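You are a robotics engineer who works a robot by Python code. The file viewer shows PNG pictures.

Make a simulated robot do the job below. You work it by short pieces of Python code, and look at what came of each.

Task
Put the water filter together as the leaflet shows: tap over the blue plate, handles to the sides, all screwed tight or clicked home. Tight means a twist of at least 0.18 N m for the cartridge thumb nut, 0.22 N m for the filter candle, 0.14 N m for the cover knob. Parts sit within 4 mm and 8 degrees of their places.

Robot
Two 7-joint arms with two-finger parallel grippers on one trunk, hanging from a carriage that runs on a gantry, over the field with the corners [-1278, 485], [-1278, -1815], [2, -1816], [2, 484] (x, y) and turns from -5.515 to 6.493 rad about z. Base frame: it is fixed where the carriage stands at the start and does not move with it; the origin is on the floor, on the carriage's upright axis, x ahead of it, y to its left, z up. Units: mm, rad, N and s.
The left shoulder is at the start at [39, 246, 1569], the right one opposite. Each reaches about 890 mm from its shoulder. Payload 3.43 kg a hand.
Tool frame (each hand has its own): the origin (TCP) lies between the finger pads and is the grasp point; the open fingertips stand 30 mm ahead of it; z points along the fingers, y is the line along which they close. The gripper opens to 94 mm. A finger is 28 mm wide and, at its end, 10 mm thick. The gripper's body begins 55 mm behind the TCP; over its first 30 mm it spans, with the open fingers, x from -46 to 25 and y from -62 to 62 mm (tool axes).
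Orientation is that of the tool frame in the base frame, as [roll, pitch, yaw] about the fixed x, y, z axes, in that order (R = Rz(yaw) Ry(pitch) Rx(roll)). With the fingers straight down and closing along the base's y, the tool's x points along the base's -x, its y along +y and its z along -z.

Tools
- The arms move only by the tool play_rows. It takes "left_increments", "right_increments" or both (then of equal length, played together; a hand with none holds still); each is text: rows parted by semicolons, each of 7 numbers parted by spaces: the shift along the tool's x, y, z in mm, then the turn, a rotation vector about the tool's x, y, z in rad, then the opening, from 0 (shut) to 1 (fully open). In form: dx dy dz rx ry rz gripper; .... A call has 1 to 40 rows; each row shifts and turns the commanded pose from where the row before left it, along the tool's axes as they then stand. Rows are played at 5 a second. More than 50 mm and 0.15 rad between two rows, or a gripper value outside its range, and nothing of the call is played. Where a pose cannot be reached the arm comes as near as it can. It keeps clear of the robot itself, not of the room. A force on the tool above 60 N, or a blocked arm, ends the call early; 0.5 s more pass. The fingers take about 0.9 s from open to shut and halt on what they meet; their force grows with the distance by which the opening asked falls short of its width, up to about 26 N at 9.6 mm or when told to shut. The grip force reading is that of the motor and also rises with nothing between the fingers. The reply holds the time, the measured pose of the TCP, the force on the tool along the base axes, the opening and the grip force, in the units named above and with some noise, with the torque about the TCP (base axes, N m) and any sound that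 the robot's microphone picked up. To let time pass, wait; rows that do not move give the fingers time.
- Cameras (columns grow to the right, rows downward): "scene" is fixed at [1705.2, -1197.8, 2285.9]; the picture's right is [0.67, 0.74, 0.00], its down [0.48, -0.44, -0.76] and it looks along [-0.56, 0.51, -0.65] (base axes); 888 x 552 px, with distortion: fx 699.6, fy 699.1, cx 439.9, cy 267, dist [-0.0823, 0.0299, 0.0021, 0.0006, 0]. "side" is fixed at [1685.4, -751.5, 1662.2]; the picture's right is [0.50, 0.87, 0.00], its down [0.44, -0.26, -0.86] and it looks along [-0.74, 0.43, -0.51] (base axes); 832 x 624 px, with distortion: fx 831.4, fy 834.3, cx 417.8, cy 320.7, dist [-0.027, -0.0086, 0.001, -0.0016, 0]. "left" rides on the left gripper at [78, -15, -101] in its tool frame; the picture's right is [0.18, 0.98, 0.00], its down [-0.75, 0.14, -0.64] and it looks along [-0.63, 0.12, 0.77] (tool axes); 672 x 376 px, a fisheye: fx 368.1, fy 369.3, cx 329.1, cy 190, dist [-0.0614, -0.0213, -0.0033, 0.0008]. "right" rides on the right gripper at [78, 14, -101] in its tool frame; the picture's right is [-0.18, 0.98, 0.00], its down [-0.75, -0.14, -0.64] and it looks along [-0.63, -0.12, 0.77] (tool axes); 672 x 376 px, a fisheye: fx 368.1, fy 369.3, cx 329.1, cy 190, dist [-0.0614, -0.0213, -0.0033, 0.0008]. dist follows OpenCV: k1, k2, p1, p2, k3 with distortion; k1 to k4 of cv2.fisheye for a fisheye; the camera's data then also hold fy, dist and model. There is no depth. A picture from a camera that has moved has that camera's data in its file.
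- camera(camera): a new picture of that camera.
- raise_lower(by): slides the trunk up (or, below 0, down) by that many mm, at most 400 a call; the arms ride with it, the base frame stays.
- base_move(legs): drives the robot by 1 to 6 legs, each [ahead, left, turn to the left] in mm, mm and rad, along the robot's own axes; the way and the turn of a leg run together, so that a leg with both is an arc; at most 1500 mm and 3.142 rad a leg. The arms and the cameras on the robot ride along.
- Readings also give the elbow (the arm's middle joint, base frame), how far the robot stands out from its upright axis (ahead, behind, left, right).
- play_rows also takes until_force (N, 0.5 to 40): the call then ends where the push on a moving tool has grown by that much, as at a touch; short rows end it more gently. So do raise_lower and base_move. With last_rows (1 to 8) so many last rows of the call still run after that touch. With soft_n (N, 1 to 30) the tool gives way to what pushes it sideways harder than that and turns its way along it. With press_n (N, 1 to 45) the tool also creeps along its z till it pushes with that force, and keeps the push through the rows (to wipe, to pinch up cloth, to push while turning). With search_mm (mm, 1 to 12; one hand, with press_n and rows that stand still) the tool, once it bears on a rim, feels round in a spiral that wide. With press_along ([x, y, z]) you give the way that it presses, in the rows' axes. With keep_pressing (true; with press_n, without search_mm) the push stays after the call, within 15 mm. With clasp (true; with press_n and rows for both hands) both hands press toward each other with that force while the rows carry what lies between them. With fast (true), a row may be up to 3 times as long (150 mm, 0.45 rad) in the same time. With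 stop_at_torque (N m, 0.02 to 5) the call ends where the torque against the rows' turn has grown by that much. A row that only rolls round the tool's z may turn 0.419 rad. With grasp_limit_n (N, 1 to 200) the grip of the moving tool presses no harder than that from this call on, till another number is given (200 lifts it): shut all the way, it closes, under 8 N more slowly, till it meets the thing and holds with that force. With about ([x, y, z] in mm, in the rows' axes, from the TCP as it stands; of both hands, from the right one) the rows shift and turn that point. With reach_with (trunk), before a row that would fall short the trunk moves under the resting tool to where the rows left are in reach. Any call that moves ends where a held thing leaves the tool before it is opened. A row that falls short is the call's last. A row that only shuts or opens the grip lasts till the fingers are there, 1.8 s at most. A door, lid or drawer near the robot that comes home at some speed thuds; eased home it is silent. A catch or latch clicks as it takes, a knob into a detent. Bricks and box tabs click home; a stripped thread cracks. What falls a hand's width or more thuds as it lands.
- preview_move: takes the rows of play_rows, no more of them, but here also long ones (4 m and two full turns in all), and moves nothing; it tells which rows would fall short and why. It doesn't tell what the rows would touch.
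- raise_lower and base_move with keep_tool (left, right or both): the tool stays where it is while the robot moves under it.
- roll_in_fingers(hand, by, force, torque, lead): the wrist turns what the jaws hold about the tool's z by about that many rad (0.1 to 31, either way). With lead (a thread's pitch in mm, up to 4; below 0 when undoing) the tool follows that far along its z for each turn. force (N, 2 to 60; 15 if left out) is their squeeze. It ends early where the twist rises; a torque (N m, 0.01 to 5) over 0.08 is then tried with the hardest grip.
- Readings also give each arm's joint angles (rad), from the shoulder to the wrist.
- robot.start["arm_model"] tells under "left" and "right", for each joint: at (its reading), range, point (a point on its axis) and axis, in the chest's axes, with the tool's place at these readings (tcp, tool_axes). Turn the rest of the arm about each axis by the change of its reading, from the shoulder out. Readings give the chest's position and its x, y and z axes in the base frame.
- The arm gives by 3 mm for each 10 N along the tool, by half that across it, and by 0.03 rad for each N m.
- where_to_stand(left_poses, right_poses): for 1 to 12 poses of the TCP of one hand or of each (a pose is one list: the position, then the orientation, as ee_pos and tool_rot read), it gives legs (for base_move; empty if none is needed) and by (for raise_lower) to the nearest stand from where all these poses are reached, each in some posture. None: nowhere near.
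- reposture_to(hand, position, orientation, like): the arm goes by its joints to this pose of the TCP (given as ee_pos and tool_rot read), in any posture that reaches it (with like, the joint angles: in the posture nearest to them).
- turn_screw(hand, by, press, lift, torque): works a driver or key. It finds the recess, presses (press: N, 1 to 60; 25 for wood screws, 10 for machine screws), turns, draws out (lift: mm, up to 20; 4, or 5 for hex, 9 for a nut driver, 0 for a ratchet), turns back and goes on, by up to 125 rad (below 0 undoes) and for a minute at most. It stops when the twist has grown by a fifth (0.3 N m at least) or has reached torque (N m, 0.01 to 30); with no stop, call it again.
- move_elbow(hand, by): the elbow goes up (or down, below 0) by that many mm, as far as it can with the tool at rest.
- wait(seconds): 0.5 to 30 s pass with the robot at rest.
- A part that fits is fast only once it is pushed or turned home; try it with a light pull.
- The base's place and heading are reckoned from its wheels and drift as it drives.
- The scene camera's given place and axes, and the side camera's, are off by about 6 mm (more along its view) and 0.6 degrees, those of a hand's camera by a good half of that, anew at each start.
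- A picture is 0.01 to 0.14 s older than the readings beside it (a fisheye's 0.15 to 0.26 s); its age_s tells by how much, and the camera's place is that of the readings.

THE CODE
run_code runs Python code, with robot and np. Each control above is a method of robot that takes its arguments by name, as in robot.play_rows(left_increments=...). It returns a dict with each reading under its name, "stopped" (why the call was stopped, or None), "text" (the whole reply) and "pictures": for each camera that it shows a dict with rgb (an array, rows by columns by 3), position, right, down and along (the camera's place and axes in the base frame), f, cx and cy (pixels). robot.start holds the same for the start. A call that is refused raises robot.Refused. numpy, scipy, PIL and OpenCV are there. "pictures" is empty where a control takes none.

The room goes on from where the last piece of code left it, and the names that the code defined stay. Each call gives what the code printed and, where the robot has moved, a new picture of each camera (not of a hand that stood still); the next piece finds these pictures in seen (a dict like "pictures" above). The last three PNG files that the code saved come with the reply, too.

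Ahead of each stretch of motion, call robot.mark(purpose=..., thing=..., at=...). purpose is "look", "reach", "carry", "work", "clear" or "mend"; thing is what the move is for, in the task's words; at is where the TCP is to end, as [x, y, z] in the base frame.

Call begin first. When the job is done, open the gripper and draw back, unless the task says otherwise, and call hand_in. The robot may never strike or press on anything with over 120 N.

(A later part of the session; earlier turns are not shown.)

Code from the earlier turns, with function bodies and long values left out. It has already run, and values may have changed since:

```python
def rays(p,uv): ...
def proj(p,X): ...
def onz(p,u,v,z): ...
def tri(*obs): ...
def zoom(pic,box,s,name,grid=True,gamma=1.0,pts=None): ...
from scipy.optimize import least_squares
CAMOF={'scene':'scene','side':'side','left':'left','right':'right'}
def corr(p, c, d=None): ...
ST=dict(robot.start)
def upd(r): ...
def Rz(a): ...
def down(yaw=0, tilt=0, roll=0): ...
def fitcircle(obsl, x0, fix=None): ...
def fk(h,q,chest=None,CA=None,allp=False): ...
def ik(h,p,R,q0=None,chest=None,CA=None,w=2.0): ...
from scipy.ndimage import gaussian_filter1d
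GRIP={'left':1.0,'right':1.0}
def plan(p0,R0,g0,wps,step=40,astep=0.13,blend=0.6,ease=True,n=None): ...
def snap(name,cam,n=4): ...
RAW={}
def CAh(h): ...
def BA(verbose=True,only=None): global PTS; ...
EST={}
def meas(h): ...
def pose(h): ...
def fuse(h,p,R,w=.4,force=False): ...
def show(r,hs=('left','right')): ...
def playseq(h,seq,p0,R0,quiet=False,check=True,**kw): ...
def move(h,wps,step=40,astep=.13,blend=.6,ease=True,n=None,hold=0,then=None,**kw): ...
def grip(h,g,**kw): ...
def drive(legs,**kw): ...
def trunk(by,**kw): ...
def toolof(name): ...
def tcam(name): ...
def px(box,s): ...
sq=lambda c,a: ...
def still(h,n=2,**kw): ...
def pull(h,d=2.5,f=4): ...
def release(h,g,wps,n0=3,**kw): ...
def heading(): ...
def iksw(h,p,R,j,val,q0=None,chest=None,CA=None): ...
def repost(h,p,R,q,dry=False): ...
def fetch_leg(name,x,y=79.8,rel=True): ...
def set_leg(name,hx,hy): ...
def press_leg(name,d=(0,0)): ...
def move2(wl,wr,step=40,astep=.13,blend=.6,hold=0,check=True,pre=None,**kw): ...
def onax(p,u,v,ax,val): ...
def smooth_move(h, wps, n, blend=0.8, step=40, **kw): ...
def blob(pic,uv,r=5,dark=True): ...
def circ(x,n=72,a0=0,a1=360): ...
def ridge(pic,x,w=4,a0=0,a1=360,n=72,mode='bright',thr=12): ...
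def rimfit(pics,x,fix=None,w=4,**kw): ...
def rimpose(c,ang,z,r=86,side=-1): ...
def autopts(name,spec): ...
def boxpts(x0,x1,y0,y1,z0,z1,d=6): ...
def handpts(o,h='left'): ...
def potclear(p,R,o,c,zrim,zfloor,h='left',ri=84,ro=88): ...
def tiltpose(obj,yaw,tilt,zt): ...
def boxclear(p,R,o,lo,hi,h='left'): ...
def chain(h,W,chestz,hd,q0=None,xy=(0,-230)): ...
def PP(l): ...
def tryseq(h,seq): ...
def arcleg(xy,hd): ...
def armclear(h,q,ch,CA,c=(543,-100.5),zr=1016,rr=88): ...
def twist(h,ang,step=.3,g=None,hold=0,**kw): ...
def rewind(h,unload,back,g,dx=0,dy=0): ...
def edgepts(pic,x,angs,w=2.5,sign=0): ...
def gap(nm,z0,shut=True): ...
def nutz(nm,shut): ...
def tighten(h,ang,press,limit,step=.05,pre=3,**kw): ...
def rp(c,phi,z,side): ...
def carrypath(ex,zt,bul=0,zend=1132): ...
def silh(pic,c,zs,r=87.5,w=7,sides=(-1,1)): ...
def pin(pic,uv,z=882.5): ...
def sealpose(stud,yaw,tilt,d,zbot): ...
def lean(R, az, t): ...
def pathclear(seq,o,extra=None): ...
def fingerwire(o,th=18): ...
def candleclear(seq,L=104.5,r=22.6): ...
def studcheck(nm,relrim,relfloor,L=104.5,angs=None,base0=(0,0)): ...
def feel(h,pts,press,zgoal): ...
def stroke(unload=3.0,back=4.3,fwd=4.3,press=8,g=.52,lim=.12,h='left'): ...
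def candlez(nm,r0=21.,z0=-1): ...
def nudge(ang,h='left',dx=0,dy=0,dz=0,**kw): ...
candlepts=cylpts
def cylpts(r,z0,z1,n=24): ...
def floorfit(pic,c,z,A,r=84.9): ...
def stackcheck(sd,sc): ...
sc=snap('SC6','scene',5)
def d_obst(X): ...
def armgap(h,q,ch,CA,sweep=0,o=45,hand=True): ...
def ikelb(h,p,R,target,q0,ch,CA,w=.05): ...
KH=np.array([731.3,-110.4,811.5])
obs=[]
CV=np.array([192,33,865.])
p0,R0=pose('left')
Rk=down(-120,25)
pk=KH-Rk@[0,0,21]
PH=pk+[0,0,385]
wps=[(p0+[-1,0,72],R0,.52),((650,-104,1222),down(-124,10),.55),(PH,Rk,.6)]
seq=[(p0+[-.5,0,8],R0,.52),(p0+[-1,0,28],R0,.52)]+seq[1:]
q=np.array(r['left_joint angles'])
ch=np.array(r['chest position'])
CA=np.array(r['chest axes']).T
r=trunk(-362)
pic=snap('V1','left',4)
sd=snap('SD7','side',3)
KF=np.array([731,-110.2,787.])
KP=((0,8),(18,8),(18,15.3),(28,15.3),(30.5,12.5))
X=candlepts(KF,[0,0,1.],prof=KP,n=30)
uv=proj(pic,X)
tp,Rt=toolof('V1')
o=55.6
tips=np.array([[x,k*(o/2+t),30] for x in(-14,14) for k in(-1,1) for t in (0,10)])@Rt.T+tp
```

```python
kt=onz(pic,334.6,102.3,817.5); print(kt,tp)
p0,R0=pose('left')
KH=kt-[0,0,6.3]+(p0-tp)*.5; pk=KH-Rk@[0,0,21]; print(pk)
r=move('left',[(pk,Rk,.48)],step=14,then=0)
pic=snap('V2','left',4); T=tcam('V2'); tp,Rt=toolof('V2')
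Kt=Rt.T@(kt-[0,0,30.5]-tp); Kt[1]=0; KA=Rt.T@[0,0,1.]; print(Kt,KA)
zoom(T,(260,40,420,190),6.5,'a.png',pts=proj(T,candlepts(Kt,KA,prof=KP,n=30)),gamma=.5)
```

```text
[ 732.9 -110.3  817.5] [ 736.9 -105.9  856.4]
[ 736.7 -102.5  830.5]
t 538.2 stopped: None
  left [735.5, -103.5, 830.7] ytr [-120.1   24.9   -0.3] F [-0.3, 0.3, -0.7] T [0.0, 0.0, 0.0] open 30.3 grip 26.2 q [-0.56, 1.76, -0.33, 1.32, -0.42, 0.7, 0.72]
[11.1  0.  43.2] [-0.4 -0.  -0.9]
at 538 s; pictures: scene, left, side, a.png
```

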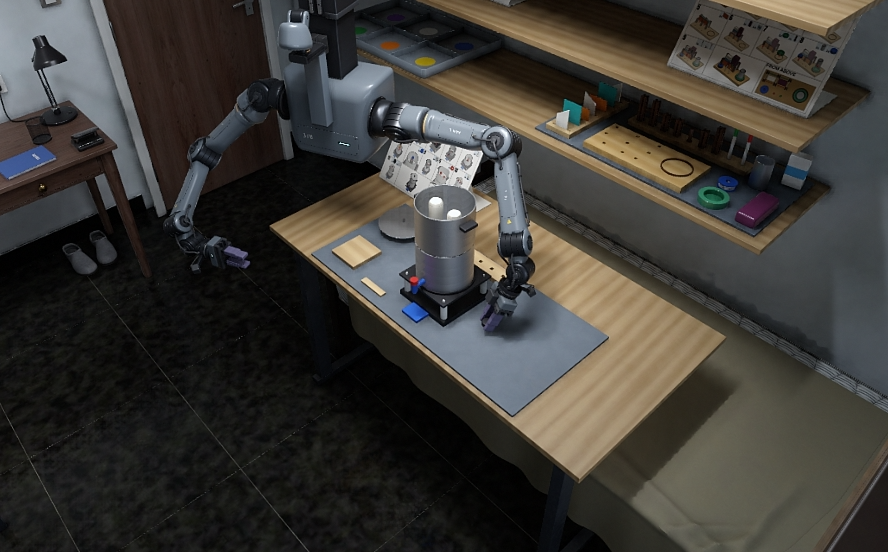

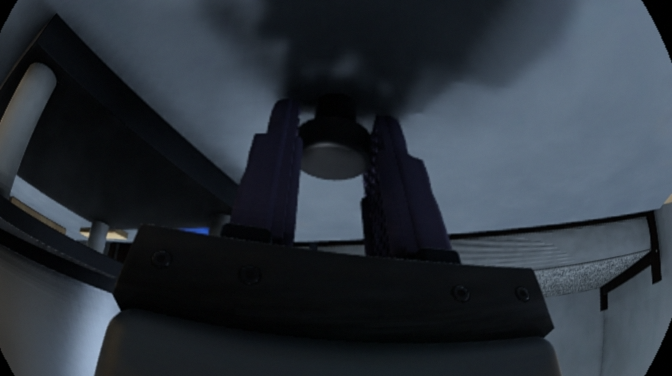

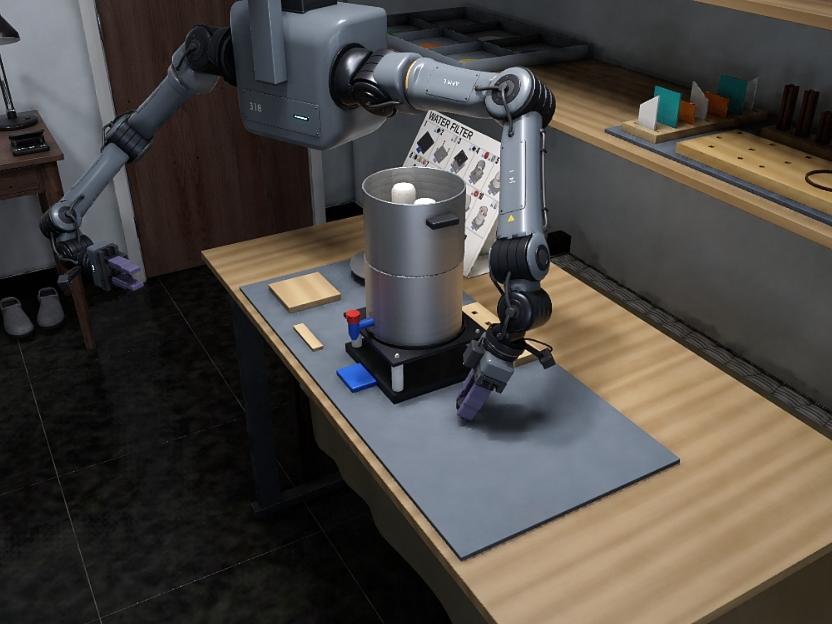

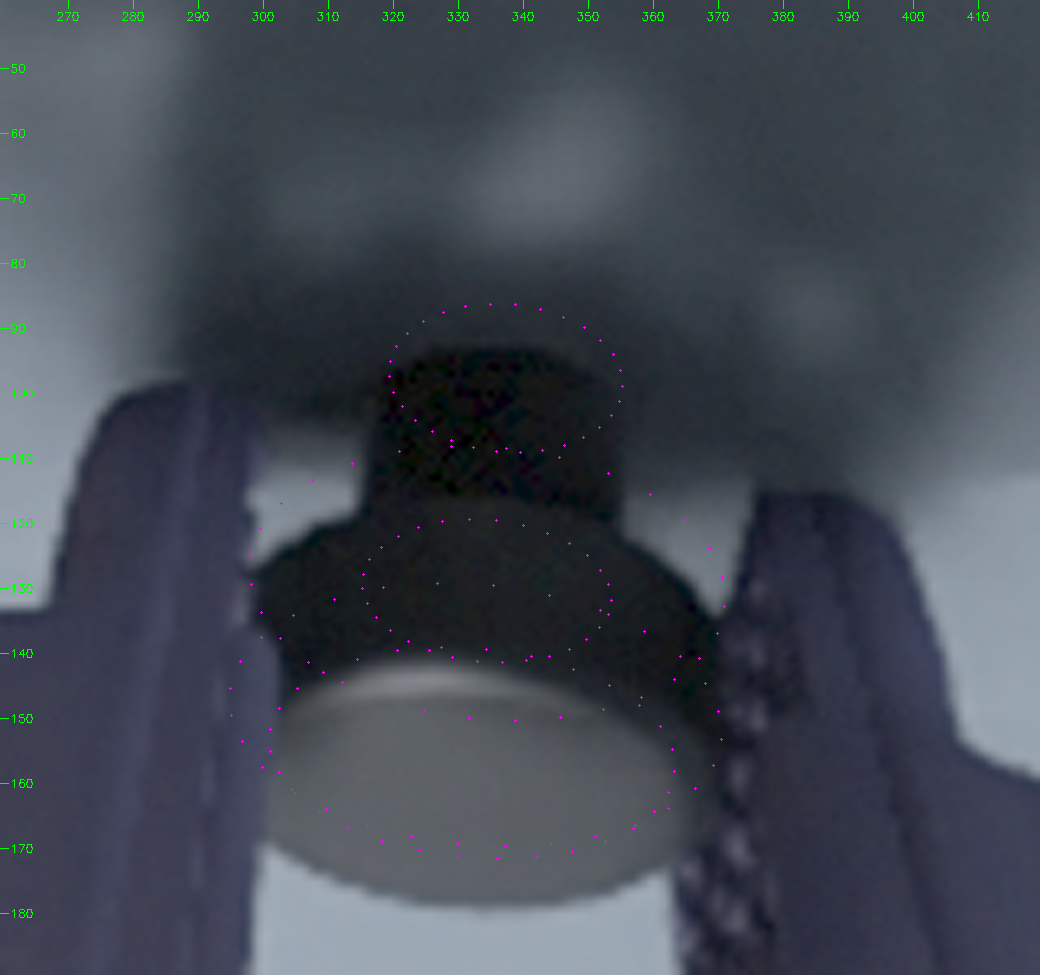

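```python
q=np.array(ST['left_joint angles']); ch=np.array(ST['chest position']); CA=np.array(ST['chest axes']).T
g_=armgap('left',q,ch,CA,sweep=370,o=31); print(g_)
robot.mark(purpose='carry',thing='cover knob',at=[200,40,865])
if min(v[0] for v in g_.values())>20: r=trunk(362)
rc=snap('RC5','right',5); sc=snap('SC7','scene',5); sd=snap('SD8','side',4); pic=snap('V3','left',4)
zoom(rc,(515,125,590,245),8,'a.png',gamma=.8); zoom(sc,(370,195,430,250),16,'b.png',gamma=.8); zoom(tcam('V3'),(260,60,420,200),6.5,'c.png',gamma=.5)
```

```text
{'tank': (51, 'tube'), 'handle': (39, 'body'), 'shelf': (240, 'elbow'), 'leaf': (206, 'upper'), 'stand': (48, 'body')}
t 543.3 stopped: None
  left [736.5, -101.5, 1190.4] ytr [-120.1   24.9   -0.3] F [-0.1, 0.4, -0.5] T [0.02, -0.01, 0.02] open 30.3 grip 26.0 q [-0.53, 1.76, -0.36, 1.33, -0.42, 0.7, 0.72]
  right [-9.7, -504.7, 1193.8] ytr [114.1  -0.1 -89.7] F [-0.4, 0.0, -0.1] T [0.01, 0.0, 0.03] open 27.8 grip 0.0 q [0.32, 0.83, -0.7, 1.38, -1.06, 0.93, -1.49]
[0.1, -61.7, 1590.9]
at 543 s; pictures: scene, right, left, side, a.png, b.png, c.png
```

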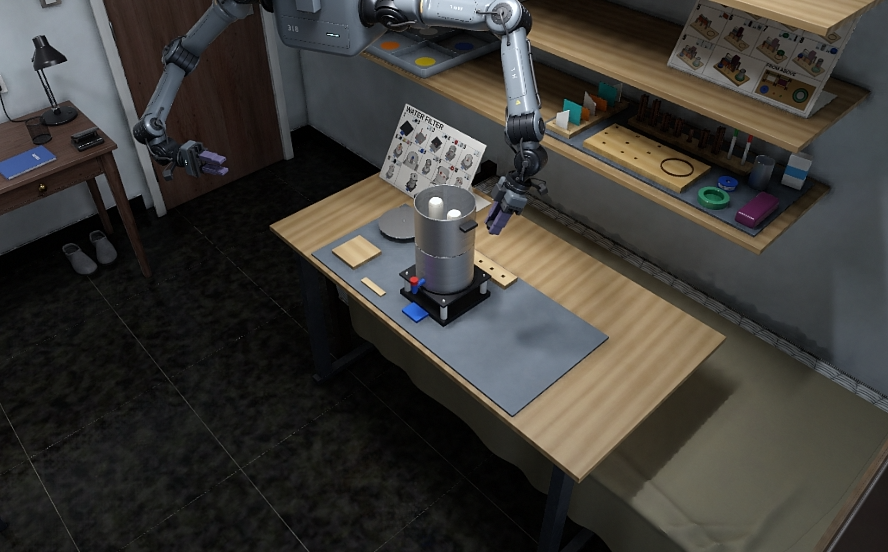

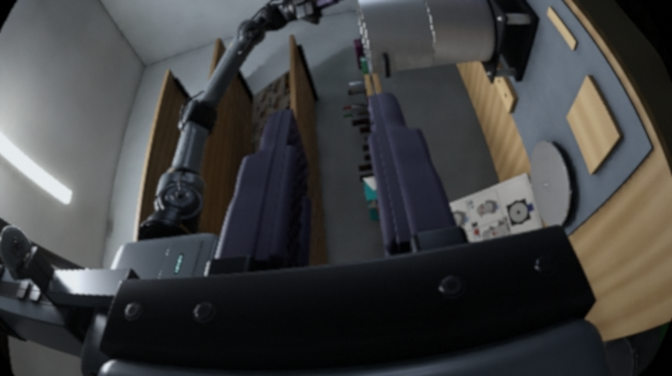

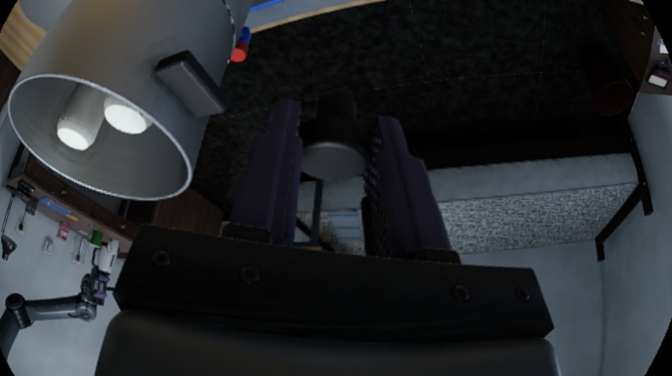

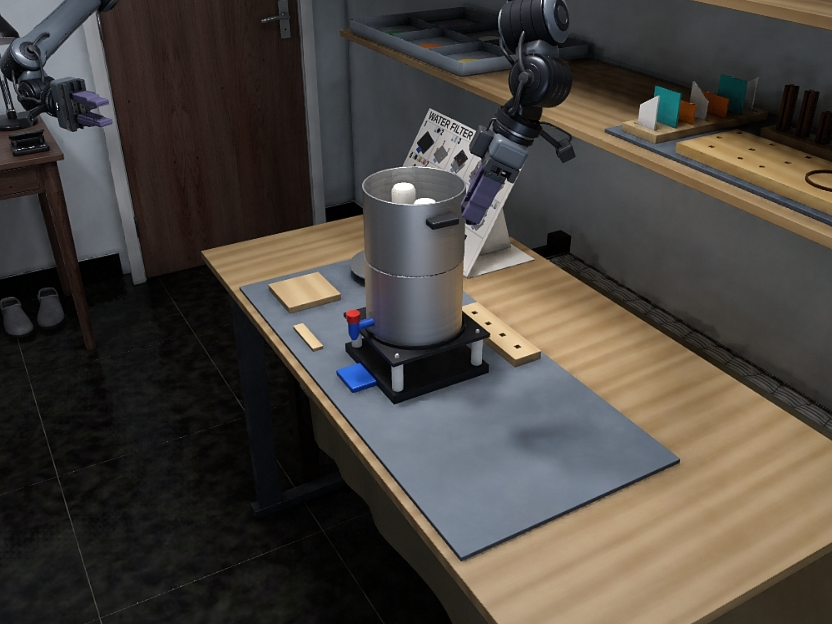

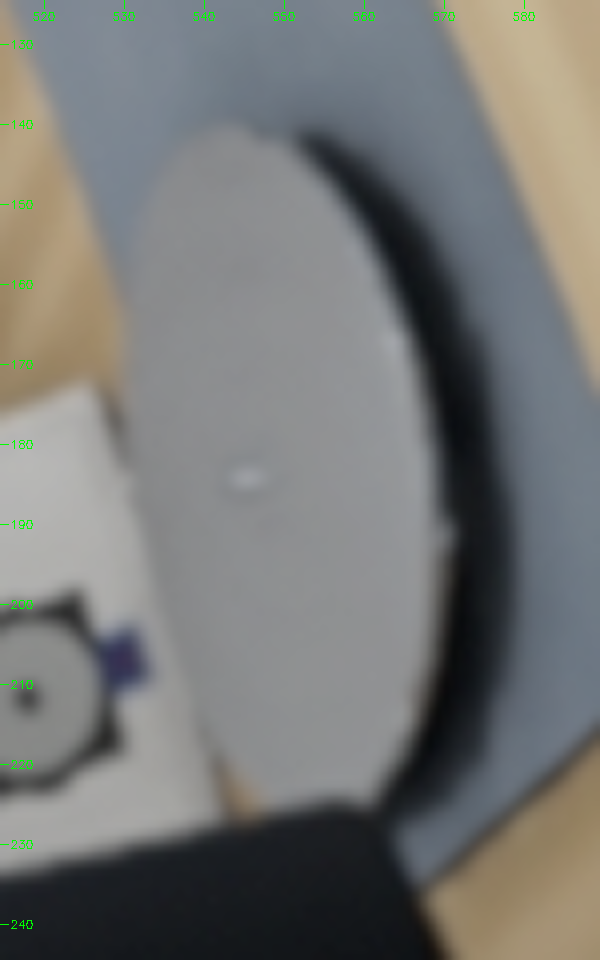

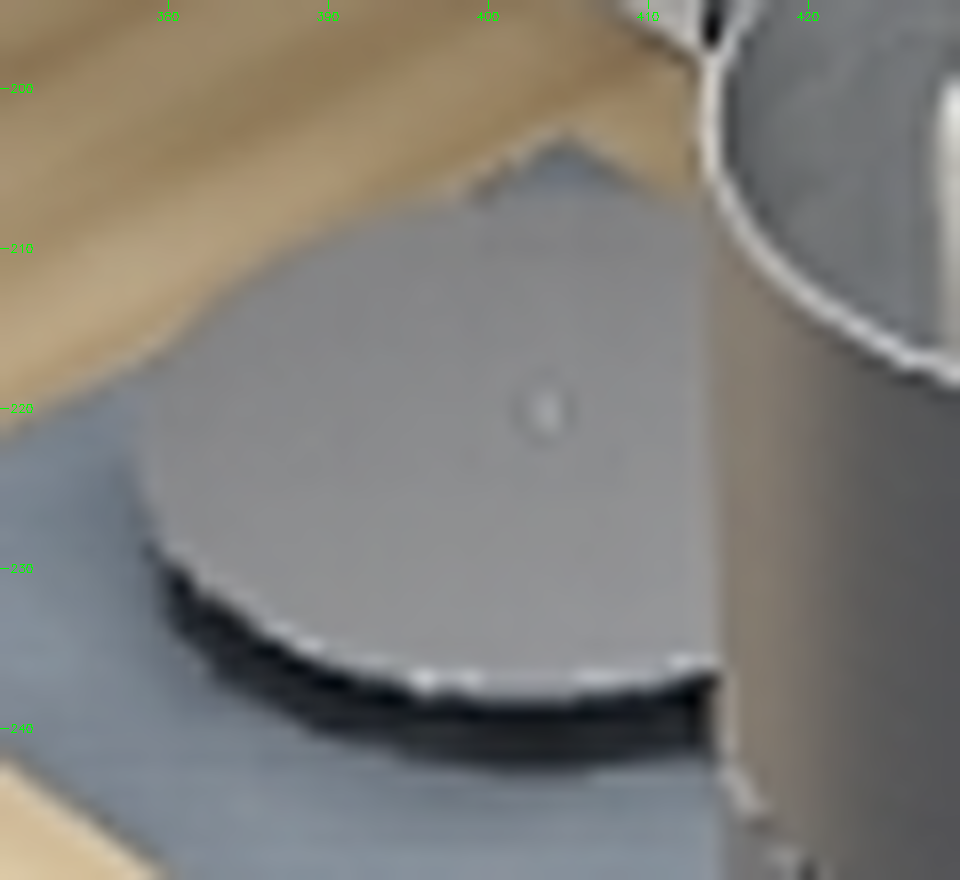

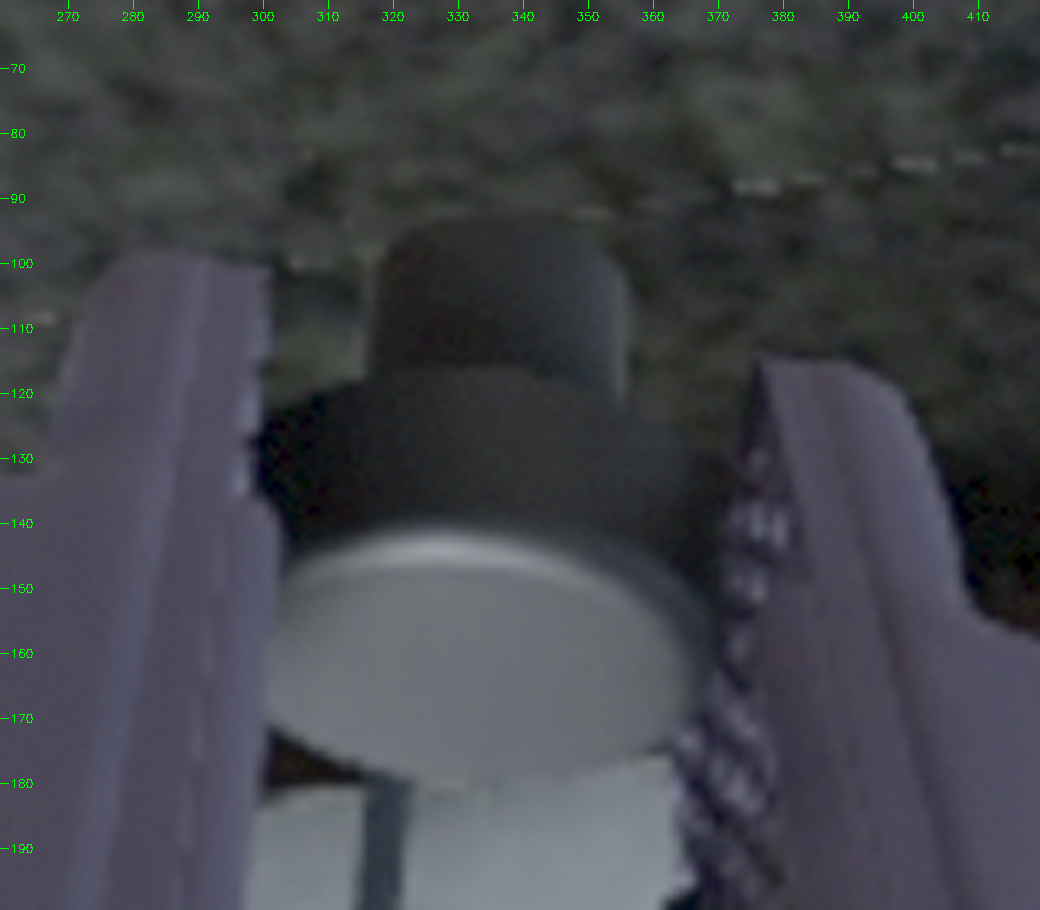

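```python
a=px((515,125,590,245),8); b=px((370,195,430,250),16)
s3=corr(RAW['S3'],'left'); n9=corr(RAW['N9'],CAMOF['N9'])
print('stud mid',tri((rc,*a(246,477)),(sc,*b(545,410)),(s3,470+286/3.2-.5,266/3.2-.5)))
print('with N9',tri((rc,*a(246,477)),(sc,*b(545,410)),(s3,470+286/3.2-.5,266/3.2-.5),(n9,450+478/3.2-.5,269/3.2-.5)))
cv=[190,32,805,88]
for w_ in (8,4,2.5):
    O=[(rc,edgepts(rc,cv,np.r_[np.arange(-130,-20,8),np.arange(40,70,8)],w_)),(s3,edgepts(s3,cv,np.r_[np.arange(-90,0,8),np.arange(60,200,8)],w_)),(sc,edgepts(sc,cv,np.r_[np.arange(-100,-30,8),np.arange(150,210,8)],w_))]
    cv,e=fitcircle(O,cv); print(cv,e)
zoom(rc,(515,125,590,245),8,'a.png',pts=proj(rc,circ(cv,60))); zoom(s3,(490,10,610,145),7,'b.png',pts=proj(s3,circ(cv,60)))
```

```text
stud mid (array([195.9,  34.7, 820.3]), array([0.4, 5.4, 5.4]))
with N9 (array([196.1,  32.2, 822.3]), array([1.2, 3.6, 7.3, 3.3]))
[189.1  31.5 808.2  87.4] 3.2260485782137813
[189.4  31.5 809.   87.8] 1.9747300532890357
[189.6  31.7 809.2  88.2] 1.395704677222399
at 543 s; pictures: a.png, b.png
```

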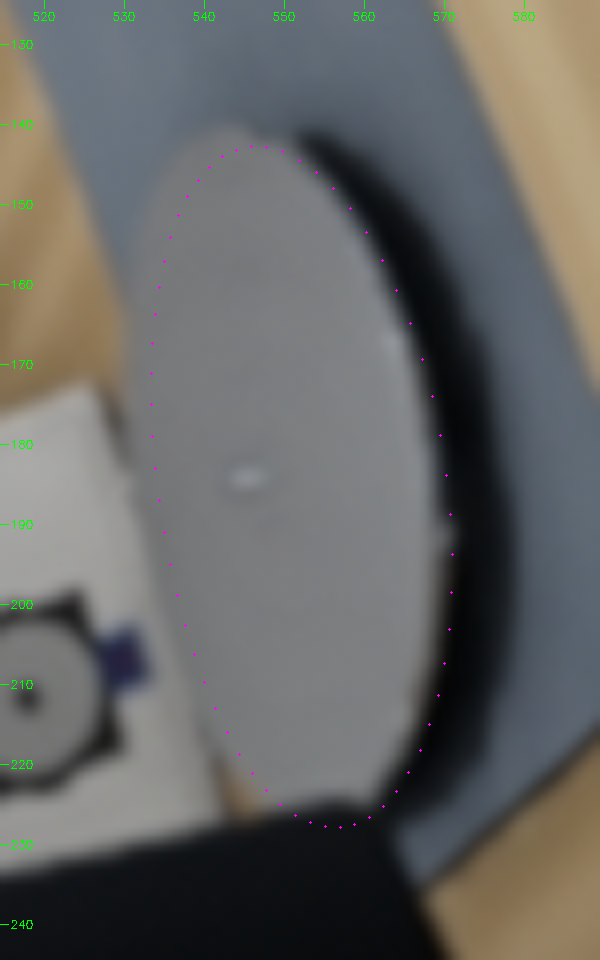

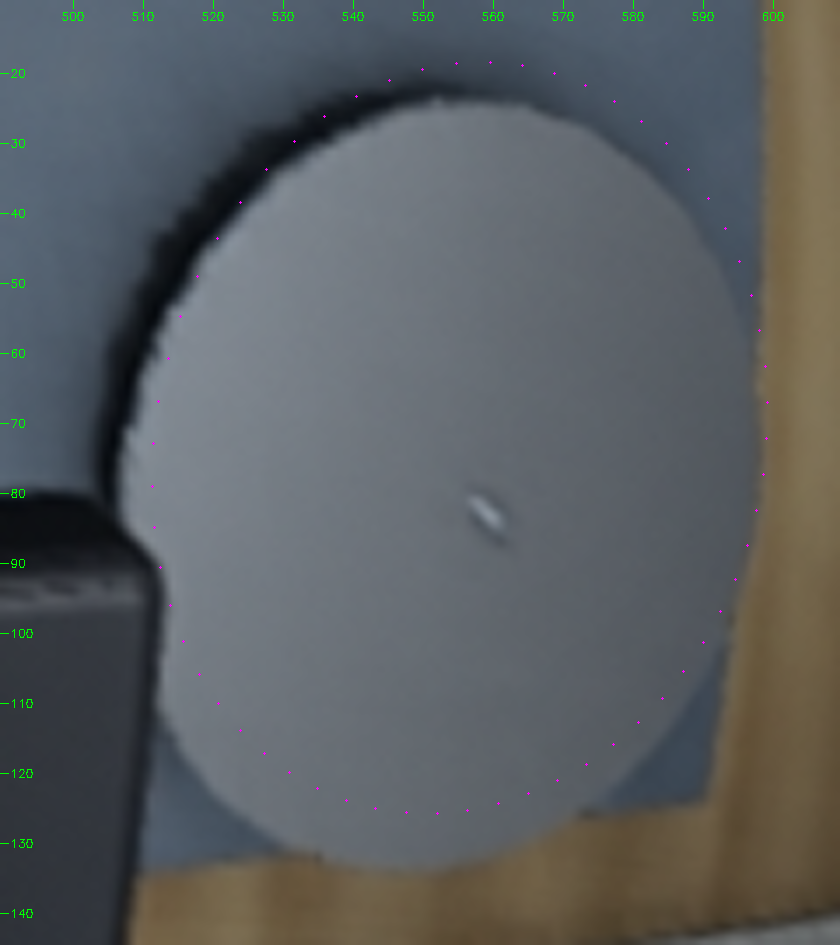

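```python
p0,R0=pose('left')
Kt=np.array([10,0,40.7]); ST0=np.array([194,36,826.])
Pf=ST0+[0,0,4]-Rk@Kt; Pp=Pf-Rk@[0,0,38]
print(Pf,Pp)
wps=[((640,-10,1225),Rk,0),((430,55,1165),Rk,0),(Pf-Rk@[0,0,130],Rk,0),(Pp,Rk,0)]
seq=plan(p0,R0,0,wps,step=44,blend=.9)
print(pathclear([(p0,R0,0)]+seq,31)); print(min(min(v.min() for v in d_obst(s[0]+s[1]@Kt).values()) for s in seq))
q=np.array(ST['left_joint angles'])
for s in seq[::3]+[seq[-1]]:
    q,e=ik('left',s[0],s[1],q); print(s[0].round(),q.round(2).tolist(),round(e,1),fk('left',q,allp=True)[2][3].round(),armgap('left',q,np.array(ST['chest position']),np.array(ST['chest axes']).T,o=31))
print(tryseq('left',seq))
```

```text
[198.1  43.  871.1] [206.1  57.  905.6]
{'tips': (24.9, 7), 'fing': (50.5, 7), 'body': (93.5, 9), 'box': (109.0, 7), 'wrist': (146.1, 10), 'cam': (173.7, 7), 'handle': (49.4, 1)}
26.827424977726015
[ 721.  -86. 1196.] [-0.28, 1.81, -0.67, 1.44, -0.33, 0.68, 0.76] 0.0 [ 562.  102. 1643.] {'tank': (63, 'tips'), 'handle': (54, 'tips'), 'shelf': (228, 'elbow'), 'leaf': (498, 'body'), 'stand': (285, 'tips')}
[ 630.  -10. 1219.] [-0.0, 2.05, -1.26, 1.83, 0.05, 0.55, 0.84] 0.0 [ 532.  121. 1721.] {'tank': (51, 'tips'), 'handle': (73, 'tips'), 'shelf': (209, 'elbow'), 'leaf': (395, 'tips'), 'stand': (302, 'tips')}
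[ 517.   28. 1190.] [-0.05, 2.06, -1.47, 2.1, 0.24, 0.29, 0.71] 0.0 [ 532.  122. 1721.] {'tank': (24, 'tips'), 'handle': (79, 'tips'), 'shelf': (208, 'elbow'), 'leaf': (277, 'tips'), 'stand': (273, 'tips')}
[ 408.   59. 1146.] [-0.22, 1.87, -1.59, 2.22, 0.47, 0.04, 0.5] 0.0 [ 551.  125. 1658.] {'tank': (85, 'fing'), 'handle': (102, 'tips'), 'shelf': (181, 'j5'), 'leaf': (165, 'tips'), 'stand': (233, 'tips')}
[ 315.   75. 1066.] [-0.32, 1.5, -1.61, 2.1, 0.59, -0.16, 0.33] 0.0 [ 540.  156. 1537.] {'tank': (147, 'body'), 'handle': (145, 'body'), 'shelf': (156, 'j5'), 'leaf': (74, 'body'), 'stand': (192, 'tips')}
[229.  84. 982.] [-0.37, 1.13, -1.59, 1.86, 0.63, -0.24, 0.25] 0.0 [ 484.  179. 1430.] {'tank': (223, 'body'), 'handle': (214, 'body'), 'shelf': (142, 'j5'), 'leaf': (0, 'cam'), 'stand': (213, 'tips')}
[206.  57. 906.] [-0.31, 0.92, -1.53, 1.59, 0.52, -0.23, 0.31] 0.0 [ 441.  168. 1371.] {'tank': (223, 'tube'), 'handle': (223, 'j6'), 'shelf': (162, 'elbow'), 'leaf': (0, 'cam'), 'stand': (190, 'body')}
[206.  57. 906.] [-0.32, 0.92, -1.52, 1.6, 0.52, -0.23, 0.31] 0.0 [ 440.  170. 1371.] {'tank': (224, 'tube'), 'handle': (223, 'j6'), 'shelf': (160, 'elbow'), 'leaf': (0, 'cam'), 'stand': (190, 'body')}
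every row is in reach
at 543 s; pictures: scene, side
```

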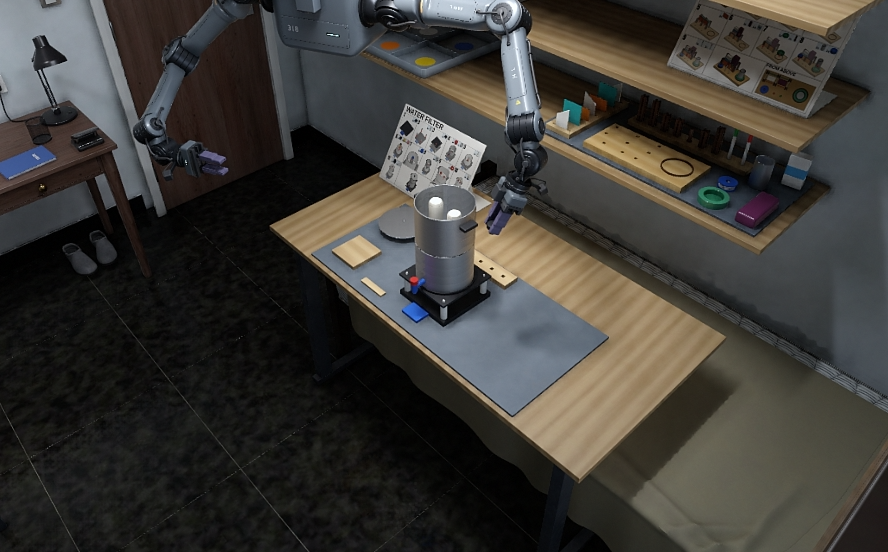

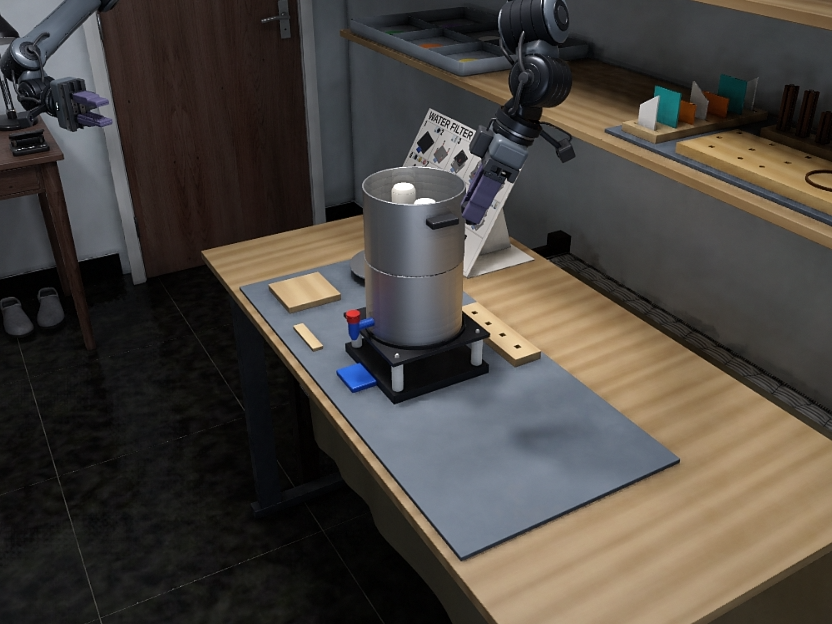

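```python
Rk2=Rz(-20)@R0; Rk2=down(-140,25)
Pf=ST0+[0,0,4]-Rk2@Kt; Pp=Pf-Rk2@[0,0,38]
robot.mark(purpose='carry',thing='cover knob',at=Pf.round().tolist())
wps=[((640,-5,1228),Rk,0),((435,62,1180),down(-128,25),0),(Pf-Rk2@[0,0,130],Rk2,0),(Pp,Rk2,0)]
seq=plan(p0,R0,0,wps,step=44,blend=.9)
print(pathclear([(p0,R0,0)]+seq,31))
r=playseq('left',seq+[seq[-1]],p0,R0); print(r['left_elbow'],r['chest position'])
pic=snap('V4','left',5)
zoom(pic,(270,10,410,190),6,'a.png',gamma=.7)
```

```text
{'tips': (36.1, 7), 'fing': (62.0, 7), 'body': (98.7, 10), 'box': (121.0, 7), 'wrist': (142.5, 11), 'cam': (181.6, 7), 'handle': (50.5, 1)}
t 547.5 stopped: None
  left [213.5, 47.3, 905.0] ytr [-139.9   25.1    0.3] F [0.4, -0.9, 0.1] T [-0.01, -0.05, -0.03] open 30.3 grip 26.2 q [-0.18, 0.97, -1.57, 1.62, 0.3, -0.2, 0.11]
[465.1, 146.5, 1379.9] [0.1, -61.7, 1591.4]
at 547 s; pictures: scene, left, side, a.png
```

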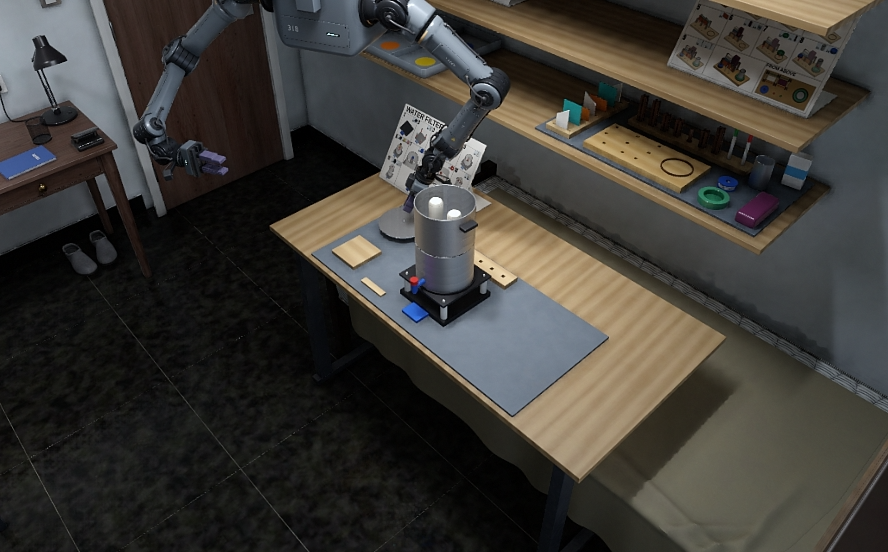

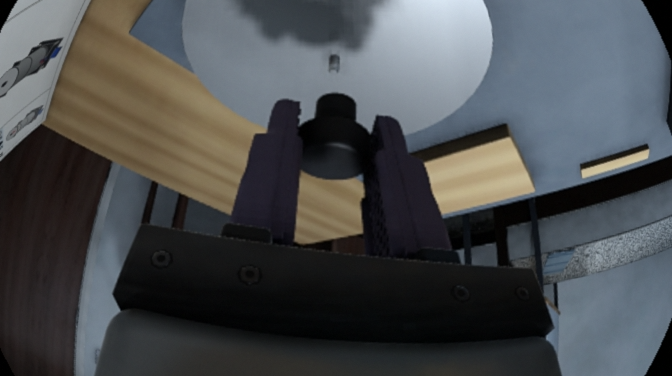

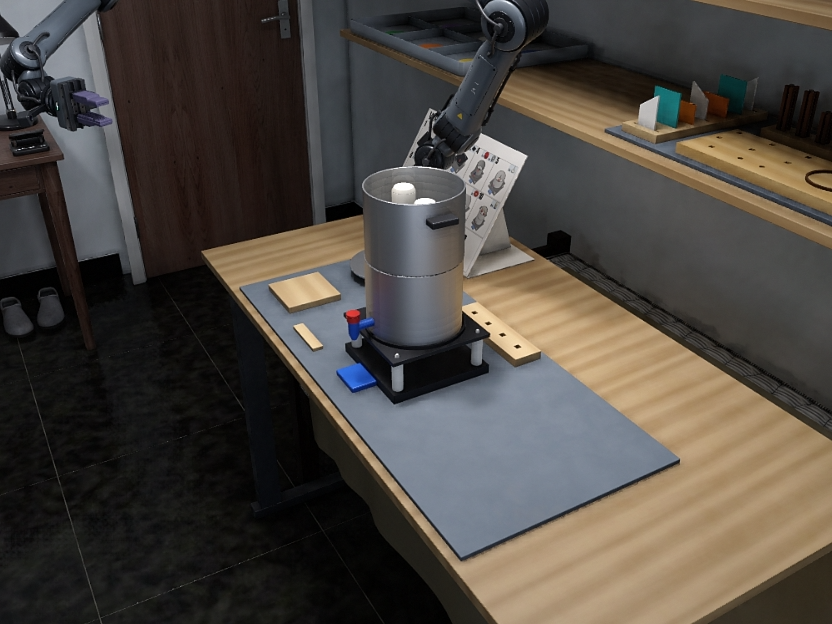

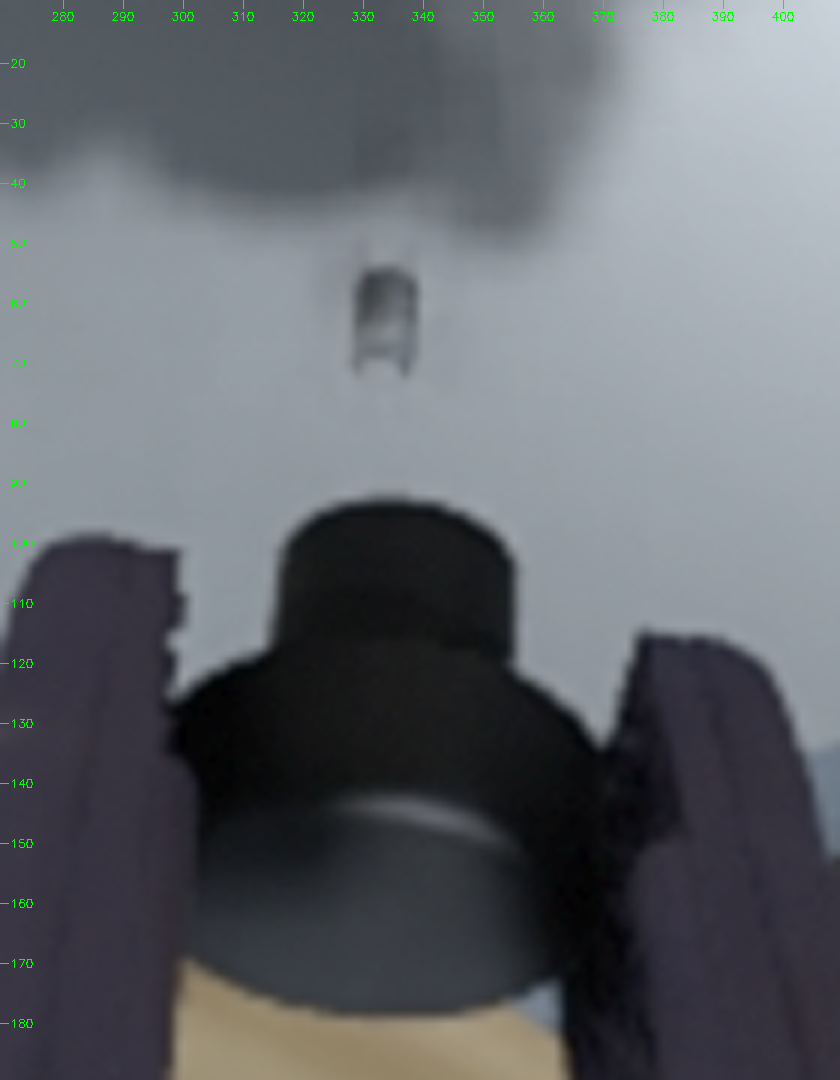

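```python
def coverfit(p_,c0,A,z=810,r=None,ws=(10,5,2.5,2)):
    cv=np.array([c0[0],c0[1],z,91.])
    for w_ in ws:
        uv=np.array([u for u in edgepts(p_,cv,A,w_) if 3<u[1]<373 and 3<u[0]<668])
        def res(x):
            d=rays(p_,uv);o=p_['position'];X=o+d*((z-o[2])/d[:,2])[:,None]; return np.hypot(X[:,0]-x[0],X[:,1]-x[1])-x[2]
        s=least_squares(res,cv[[0,1,3]],loss='soft_l1',f_scale=.3); cv=np.array([s.x[0],s.x[1],z,s.x[2]])
    return cv,np.median(np.abs(s.fun)),uv
out={}
for nm,c0,A in (('V4',(194,36),np.r_[np.arange(90,195,5),np.arange(250,345,5)]),('S3',(194,40),np.r_[np.arange(-110,0,6),np.arange(55,240,6)]),('S1',(194,40),np.r_[np.arange(-110,0,6),np.arange(55,240,6)]),('N9',(190,33),np.r_[np.arange(-40,190,6)])):
    p_=corr(RAW[nm],CAMOF[nm]); cv,e,uv=coverfit(p_,c0,A); hc=p_['position'][2]-810
    print(nm,cv,round(e,2),len(uv),'cam height',round(hc,1),'r/h',cv[3]/hc); out[nm]=(cv,uv,hc)
zoom(pic,(160,0,520,200),3,'a.png',pts=np.vstack([out['V4'][1],proj(pic,np.array([out['V4'][0][:3]]))]))
zoom(pic,(315,45,360,115),14,'b.png',gamma=1.2)
```

```text
V4 [188.9  25.3 810.   93. ] 0.19 35 cam height 156.9 r/h 0.5924320515172473
S3 [194.6  43.  810.   91.4] 0.41 50 cam height 425.1 r/h 0.21495577409958247
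S1 [197.   47.6 810.   91.2] 0.51 50 cam height 426.2 r/h 0.21409363665443637
N9 [185.3  32.  810.   92.2] 0.25 33 cam height 163.7 r/h 0.5635428318680322
at 547 s; pictures: a.png, b.png
```

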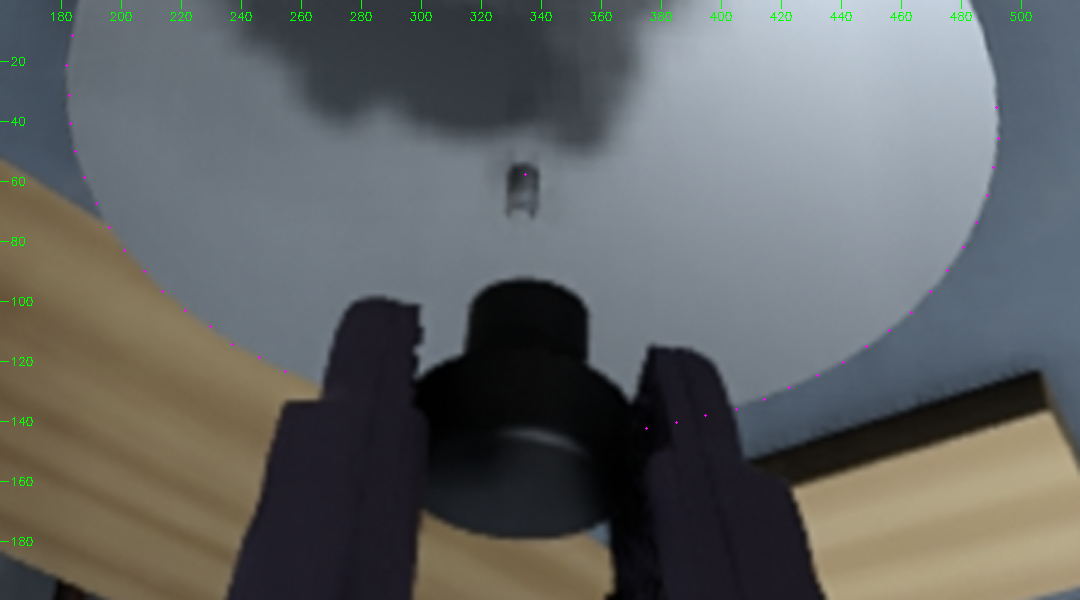

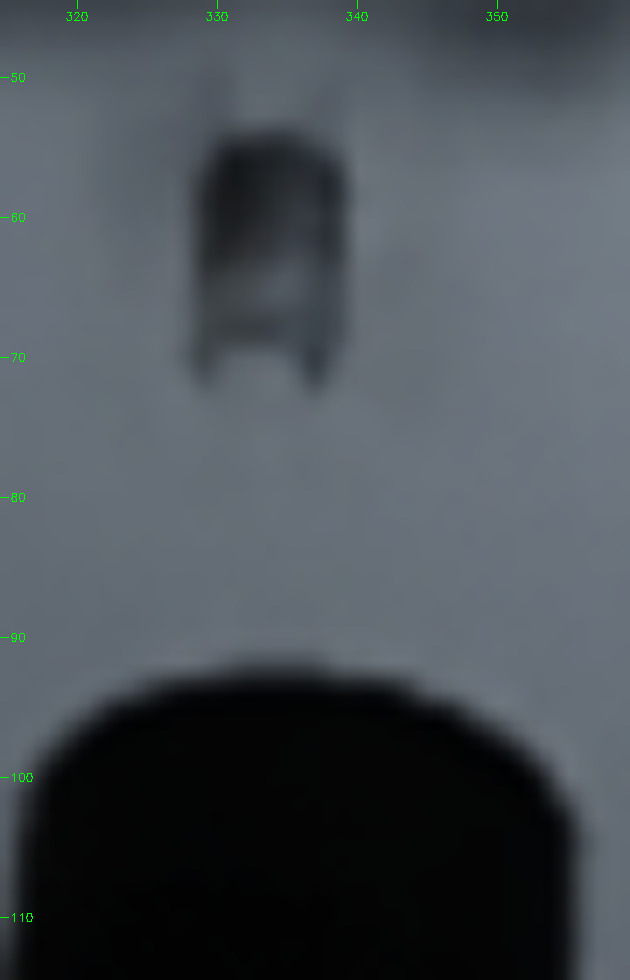

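```python
tp4,Rt4=toolof('V4'); tp2,Rt2=toolof('V2'); print(tp4,ST['left_ee_pos'],tp2)
ZC=814.5
sb=onz(pic,333.9,57.4,ZC); print('stud base',sb)
for hh in (9,10,11,12): print(hh,proj(pic,np.array([sb+[0,0,hh]])))
sbc=circ([sb[0],sb[1],ZC,3.0],16)
# foot edge in tool frame
T=tcam('V4'); g=T['rgb'].astype(float).mean(2); E=[]
for u in range(321,352,2):
    col=g[84:104,u]; d=-gaussian_filter1d(col,.8,order=1); i=np.argmax(d); dd=(d[i-1]-d[i+1])/(2*(d[i-1]-2*d[i]+d[i+1])); E.append((u,84+i+dd))
S_=[]
for v in range(105,116,2):
    for (u0,u1,sg) in ((310,322,-1),(350,362,1)):
        row=g[v,u0:u1]; d=sg*gaussian_filter1d(row,.8,order=1); i=np.argmax(d); dd=(d[i-1]-d[i+1])/(2*(d[i-1]-2*d[i]+d[i+1])); S_.append((u0+i+dd,v))
p2=corr(RAW['V2'],'left'); 
def footfit(zf):
    o=np.array(p2['position']); dE=rays(p2,np.array(E)); XE=o+dE*((zf-o[2])/dE[:,2])[:,None]; dS=rays(p2,np.array(S_))
    def res(x):
        a=np.hypot(XE[:,0]-x[0],XE[:,1]-x[1])-x[2]
        n=dS[:,:2]/np.linalg.norm(dS[:,:2],axis=1,keepdims=True); w=x[:2]-o[:2]
        b=np.abs(n[:,0]*w[1]-n[:,1]*w[0])-x[2]
        return np.r_[a,b]
    s=least_squares(res,[732,-110,8.5]); return s.x,np.sqrt((s.fun**2).mean())
for zf in (787.5,788.5,789.5):
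    x,e=footfit(zf); print(zf,x,round(e,2),'in tool',Rt2.T@(np.array([x[0],x[1],zf])-tp2))
zoom(pic,(310,45,365,120),13,'a.png',pts=np.vstack([proj(pic,sbc),proj(pic,sbc+[0,0,10]),E,S_]))
```

```text
[213.6  46.5 905.3] [213.5, 47.3, 905.0] [ 736.1 -102.8  830.8]
stud base [191.7  28.6 814.5]
9 [[332.9  68.3]]
10 [[332.8  69.6]]
11 [[332.7  70.9]]
12 [[332.6  72.1]]
787.5 [ 729.7 -114.     9. ] 0.09 in tool [ 6.6  0.3 44.7]
788.5 [ 730.2 -112.8    8.9] 0.09 in tool [ 7.3  0.2 43.3]
789.5 [ 730.7 -111.7    8.9] 0.09 in tool [ 8.  -0.  41.8]
at 547 s; pictures: a.png
```

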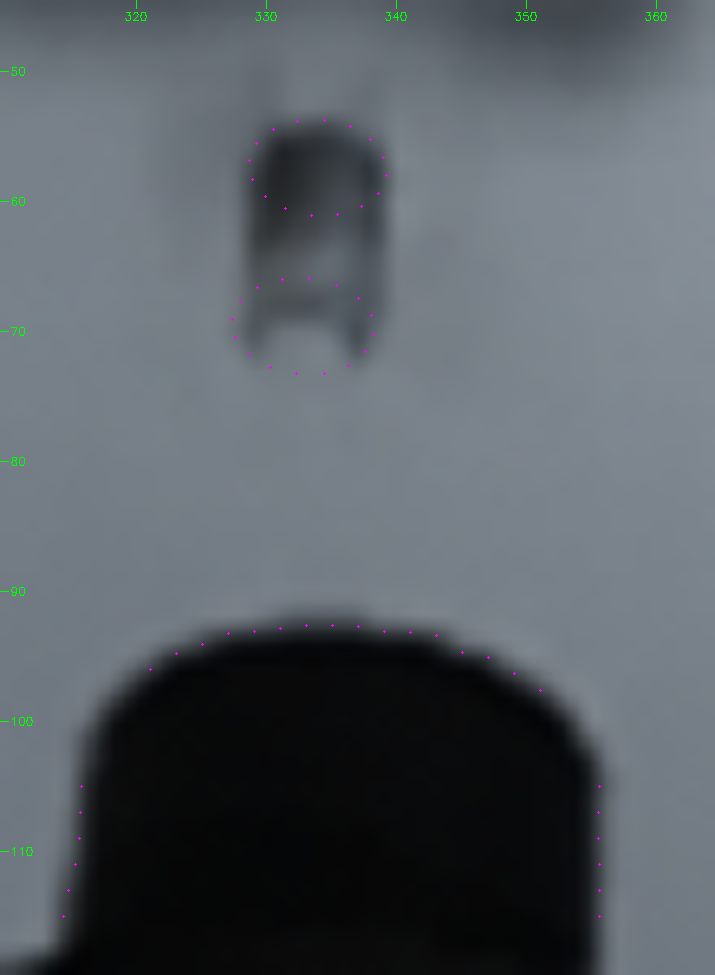

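```python
Kt=np.array([7.6,0.15,42.8]); p0,R0=pose('left')
Pf=sb+[0,0,16]-Rk2@Kt+(p0-tp4)*.5
r=move('left',[(Pf,Rk2)],step=14,hold=1)
def knobcheck(nm):
    pic=snap(nm,'left',5); tp,Rt=toolof(nm)
    az=np.degrees(np.arctan2(Rt[1,0],Rt[0,0]))
    cv,e,uv=coverfit(pic,sb[:2],az+np.r_[np.arange(40,125,5),np.arange(235,320,5)],z=ZC,ws=(6,3,2))
    o=np.array(pic['position']); k=RCOV/cv[3]; c=o+(cv[:3]-o)*k
    f=tp+Rt@Kt; print('cover',c,round(e,2),len(uv),'foot',f,'foot-cover',f-c,'along/across',Rz(-az)@(f-c))
    return pic,c,f
RCOV=out['V4'][0][3]*(out['V4'][2]-4.5)/out['V4'][2]; print(RCOV)
pic,c,f=knobcheck('V5')
zoom(pic,(305,55,370,130),13,'a.png',gamma=.6,pts=np.vstack([proj(pic,circ([c[0],c[1],c[2],3],16)),proj(pic,circ([c[0],c[1],c[2]+12,3],16)),proj(pic,circ([*f,8.9],30))]))
```

```text
t 548.7 stopped: None
  left [198.8, 35.1, 873.0] ytr [-139.9   25.1    0.2] F [0.8, -0.7, -1.0] T [0.03, -0.01, 0.03] open 30.3 grip 26.0 q [-0.17, 0.86, -1.56, 1.49, 0.27, -0.18, 0.13]
90.3057306515751
cover [190.7  28.  813.8] 0.11 28 foot [190.   28.1 830.8] foot-cover [-0.7  0.1 17. ] along/across [-0.5  0.5 17. ]
at 549 s; pictures: scene, left, side, a.png
```

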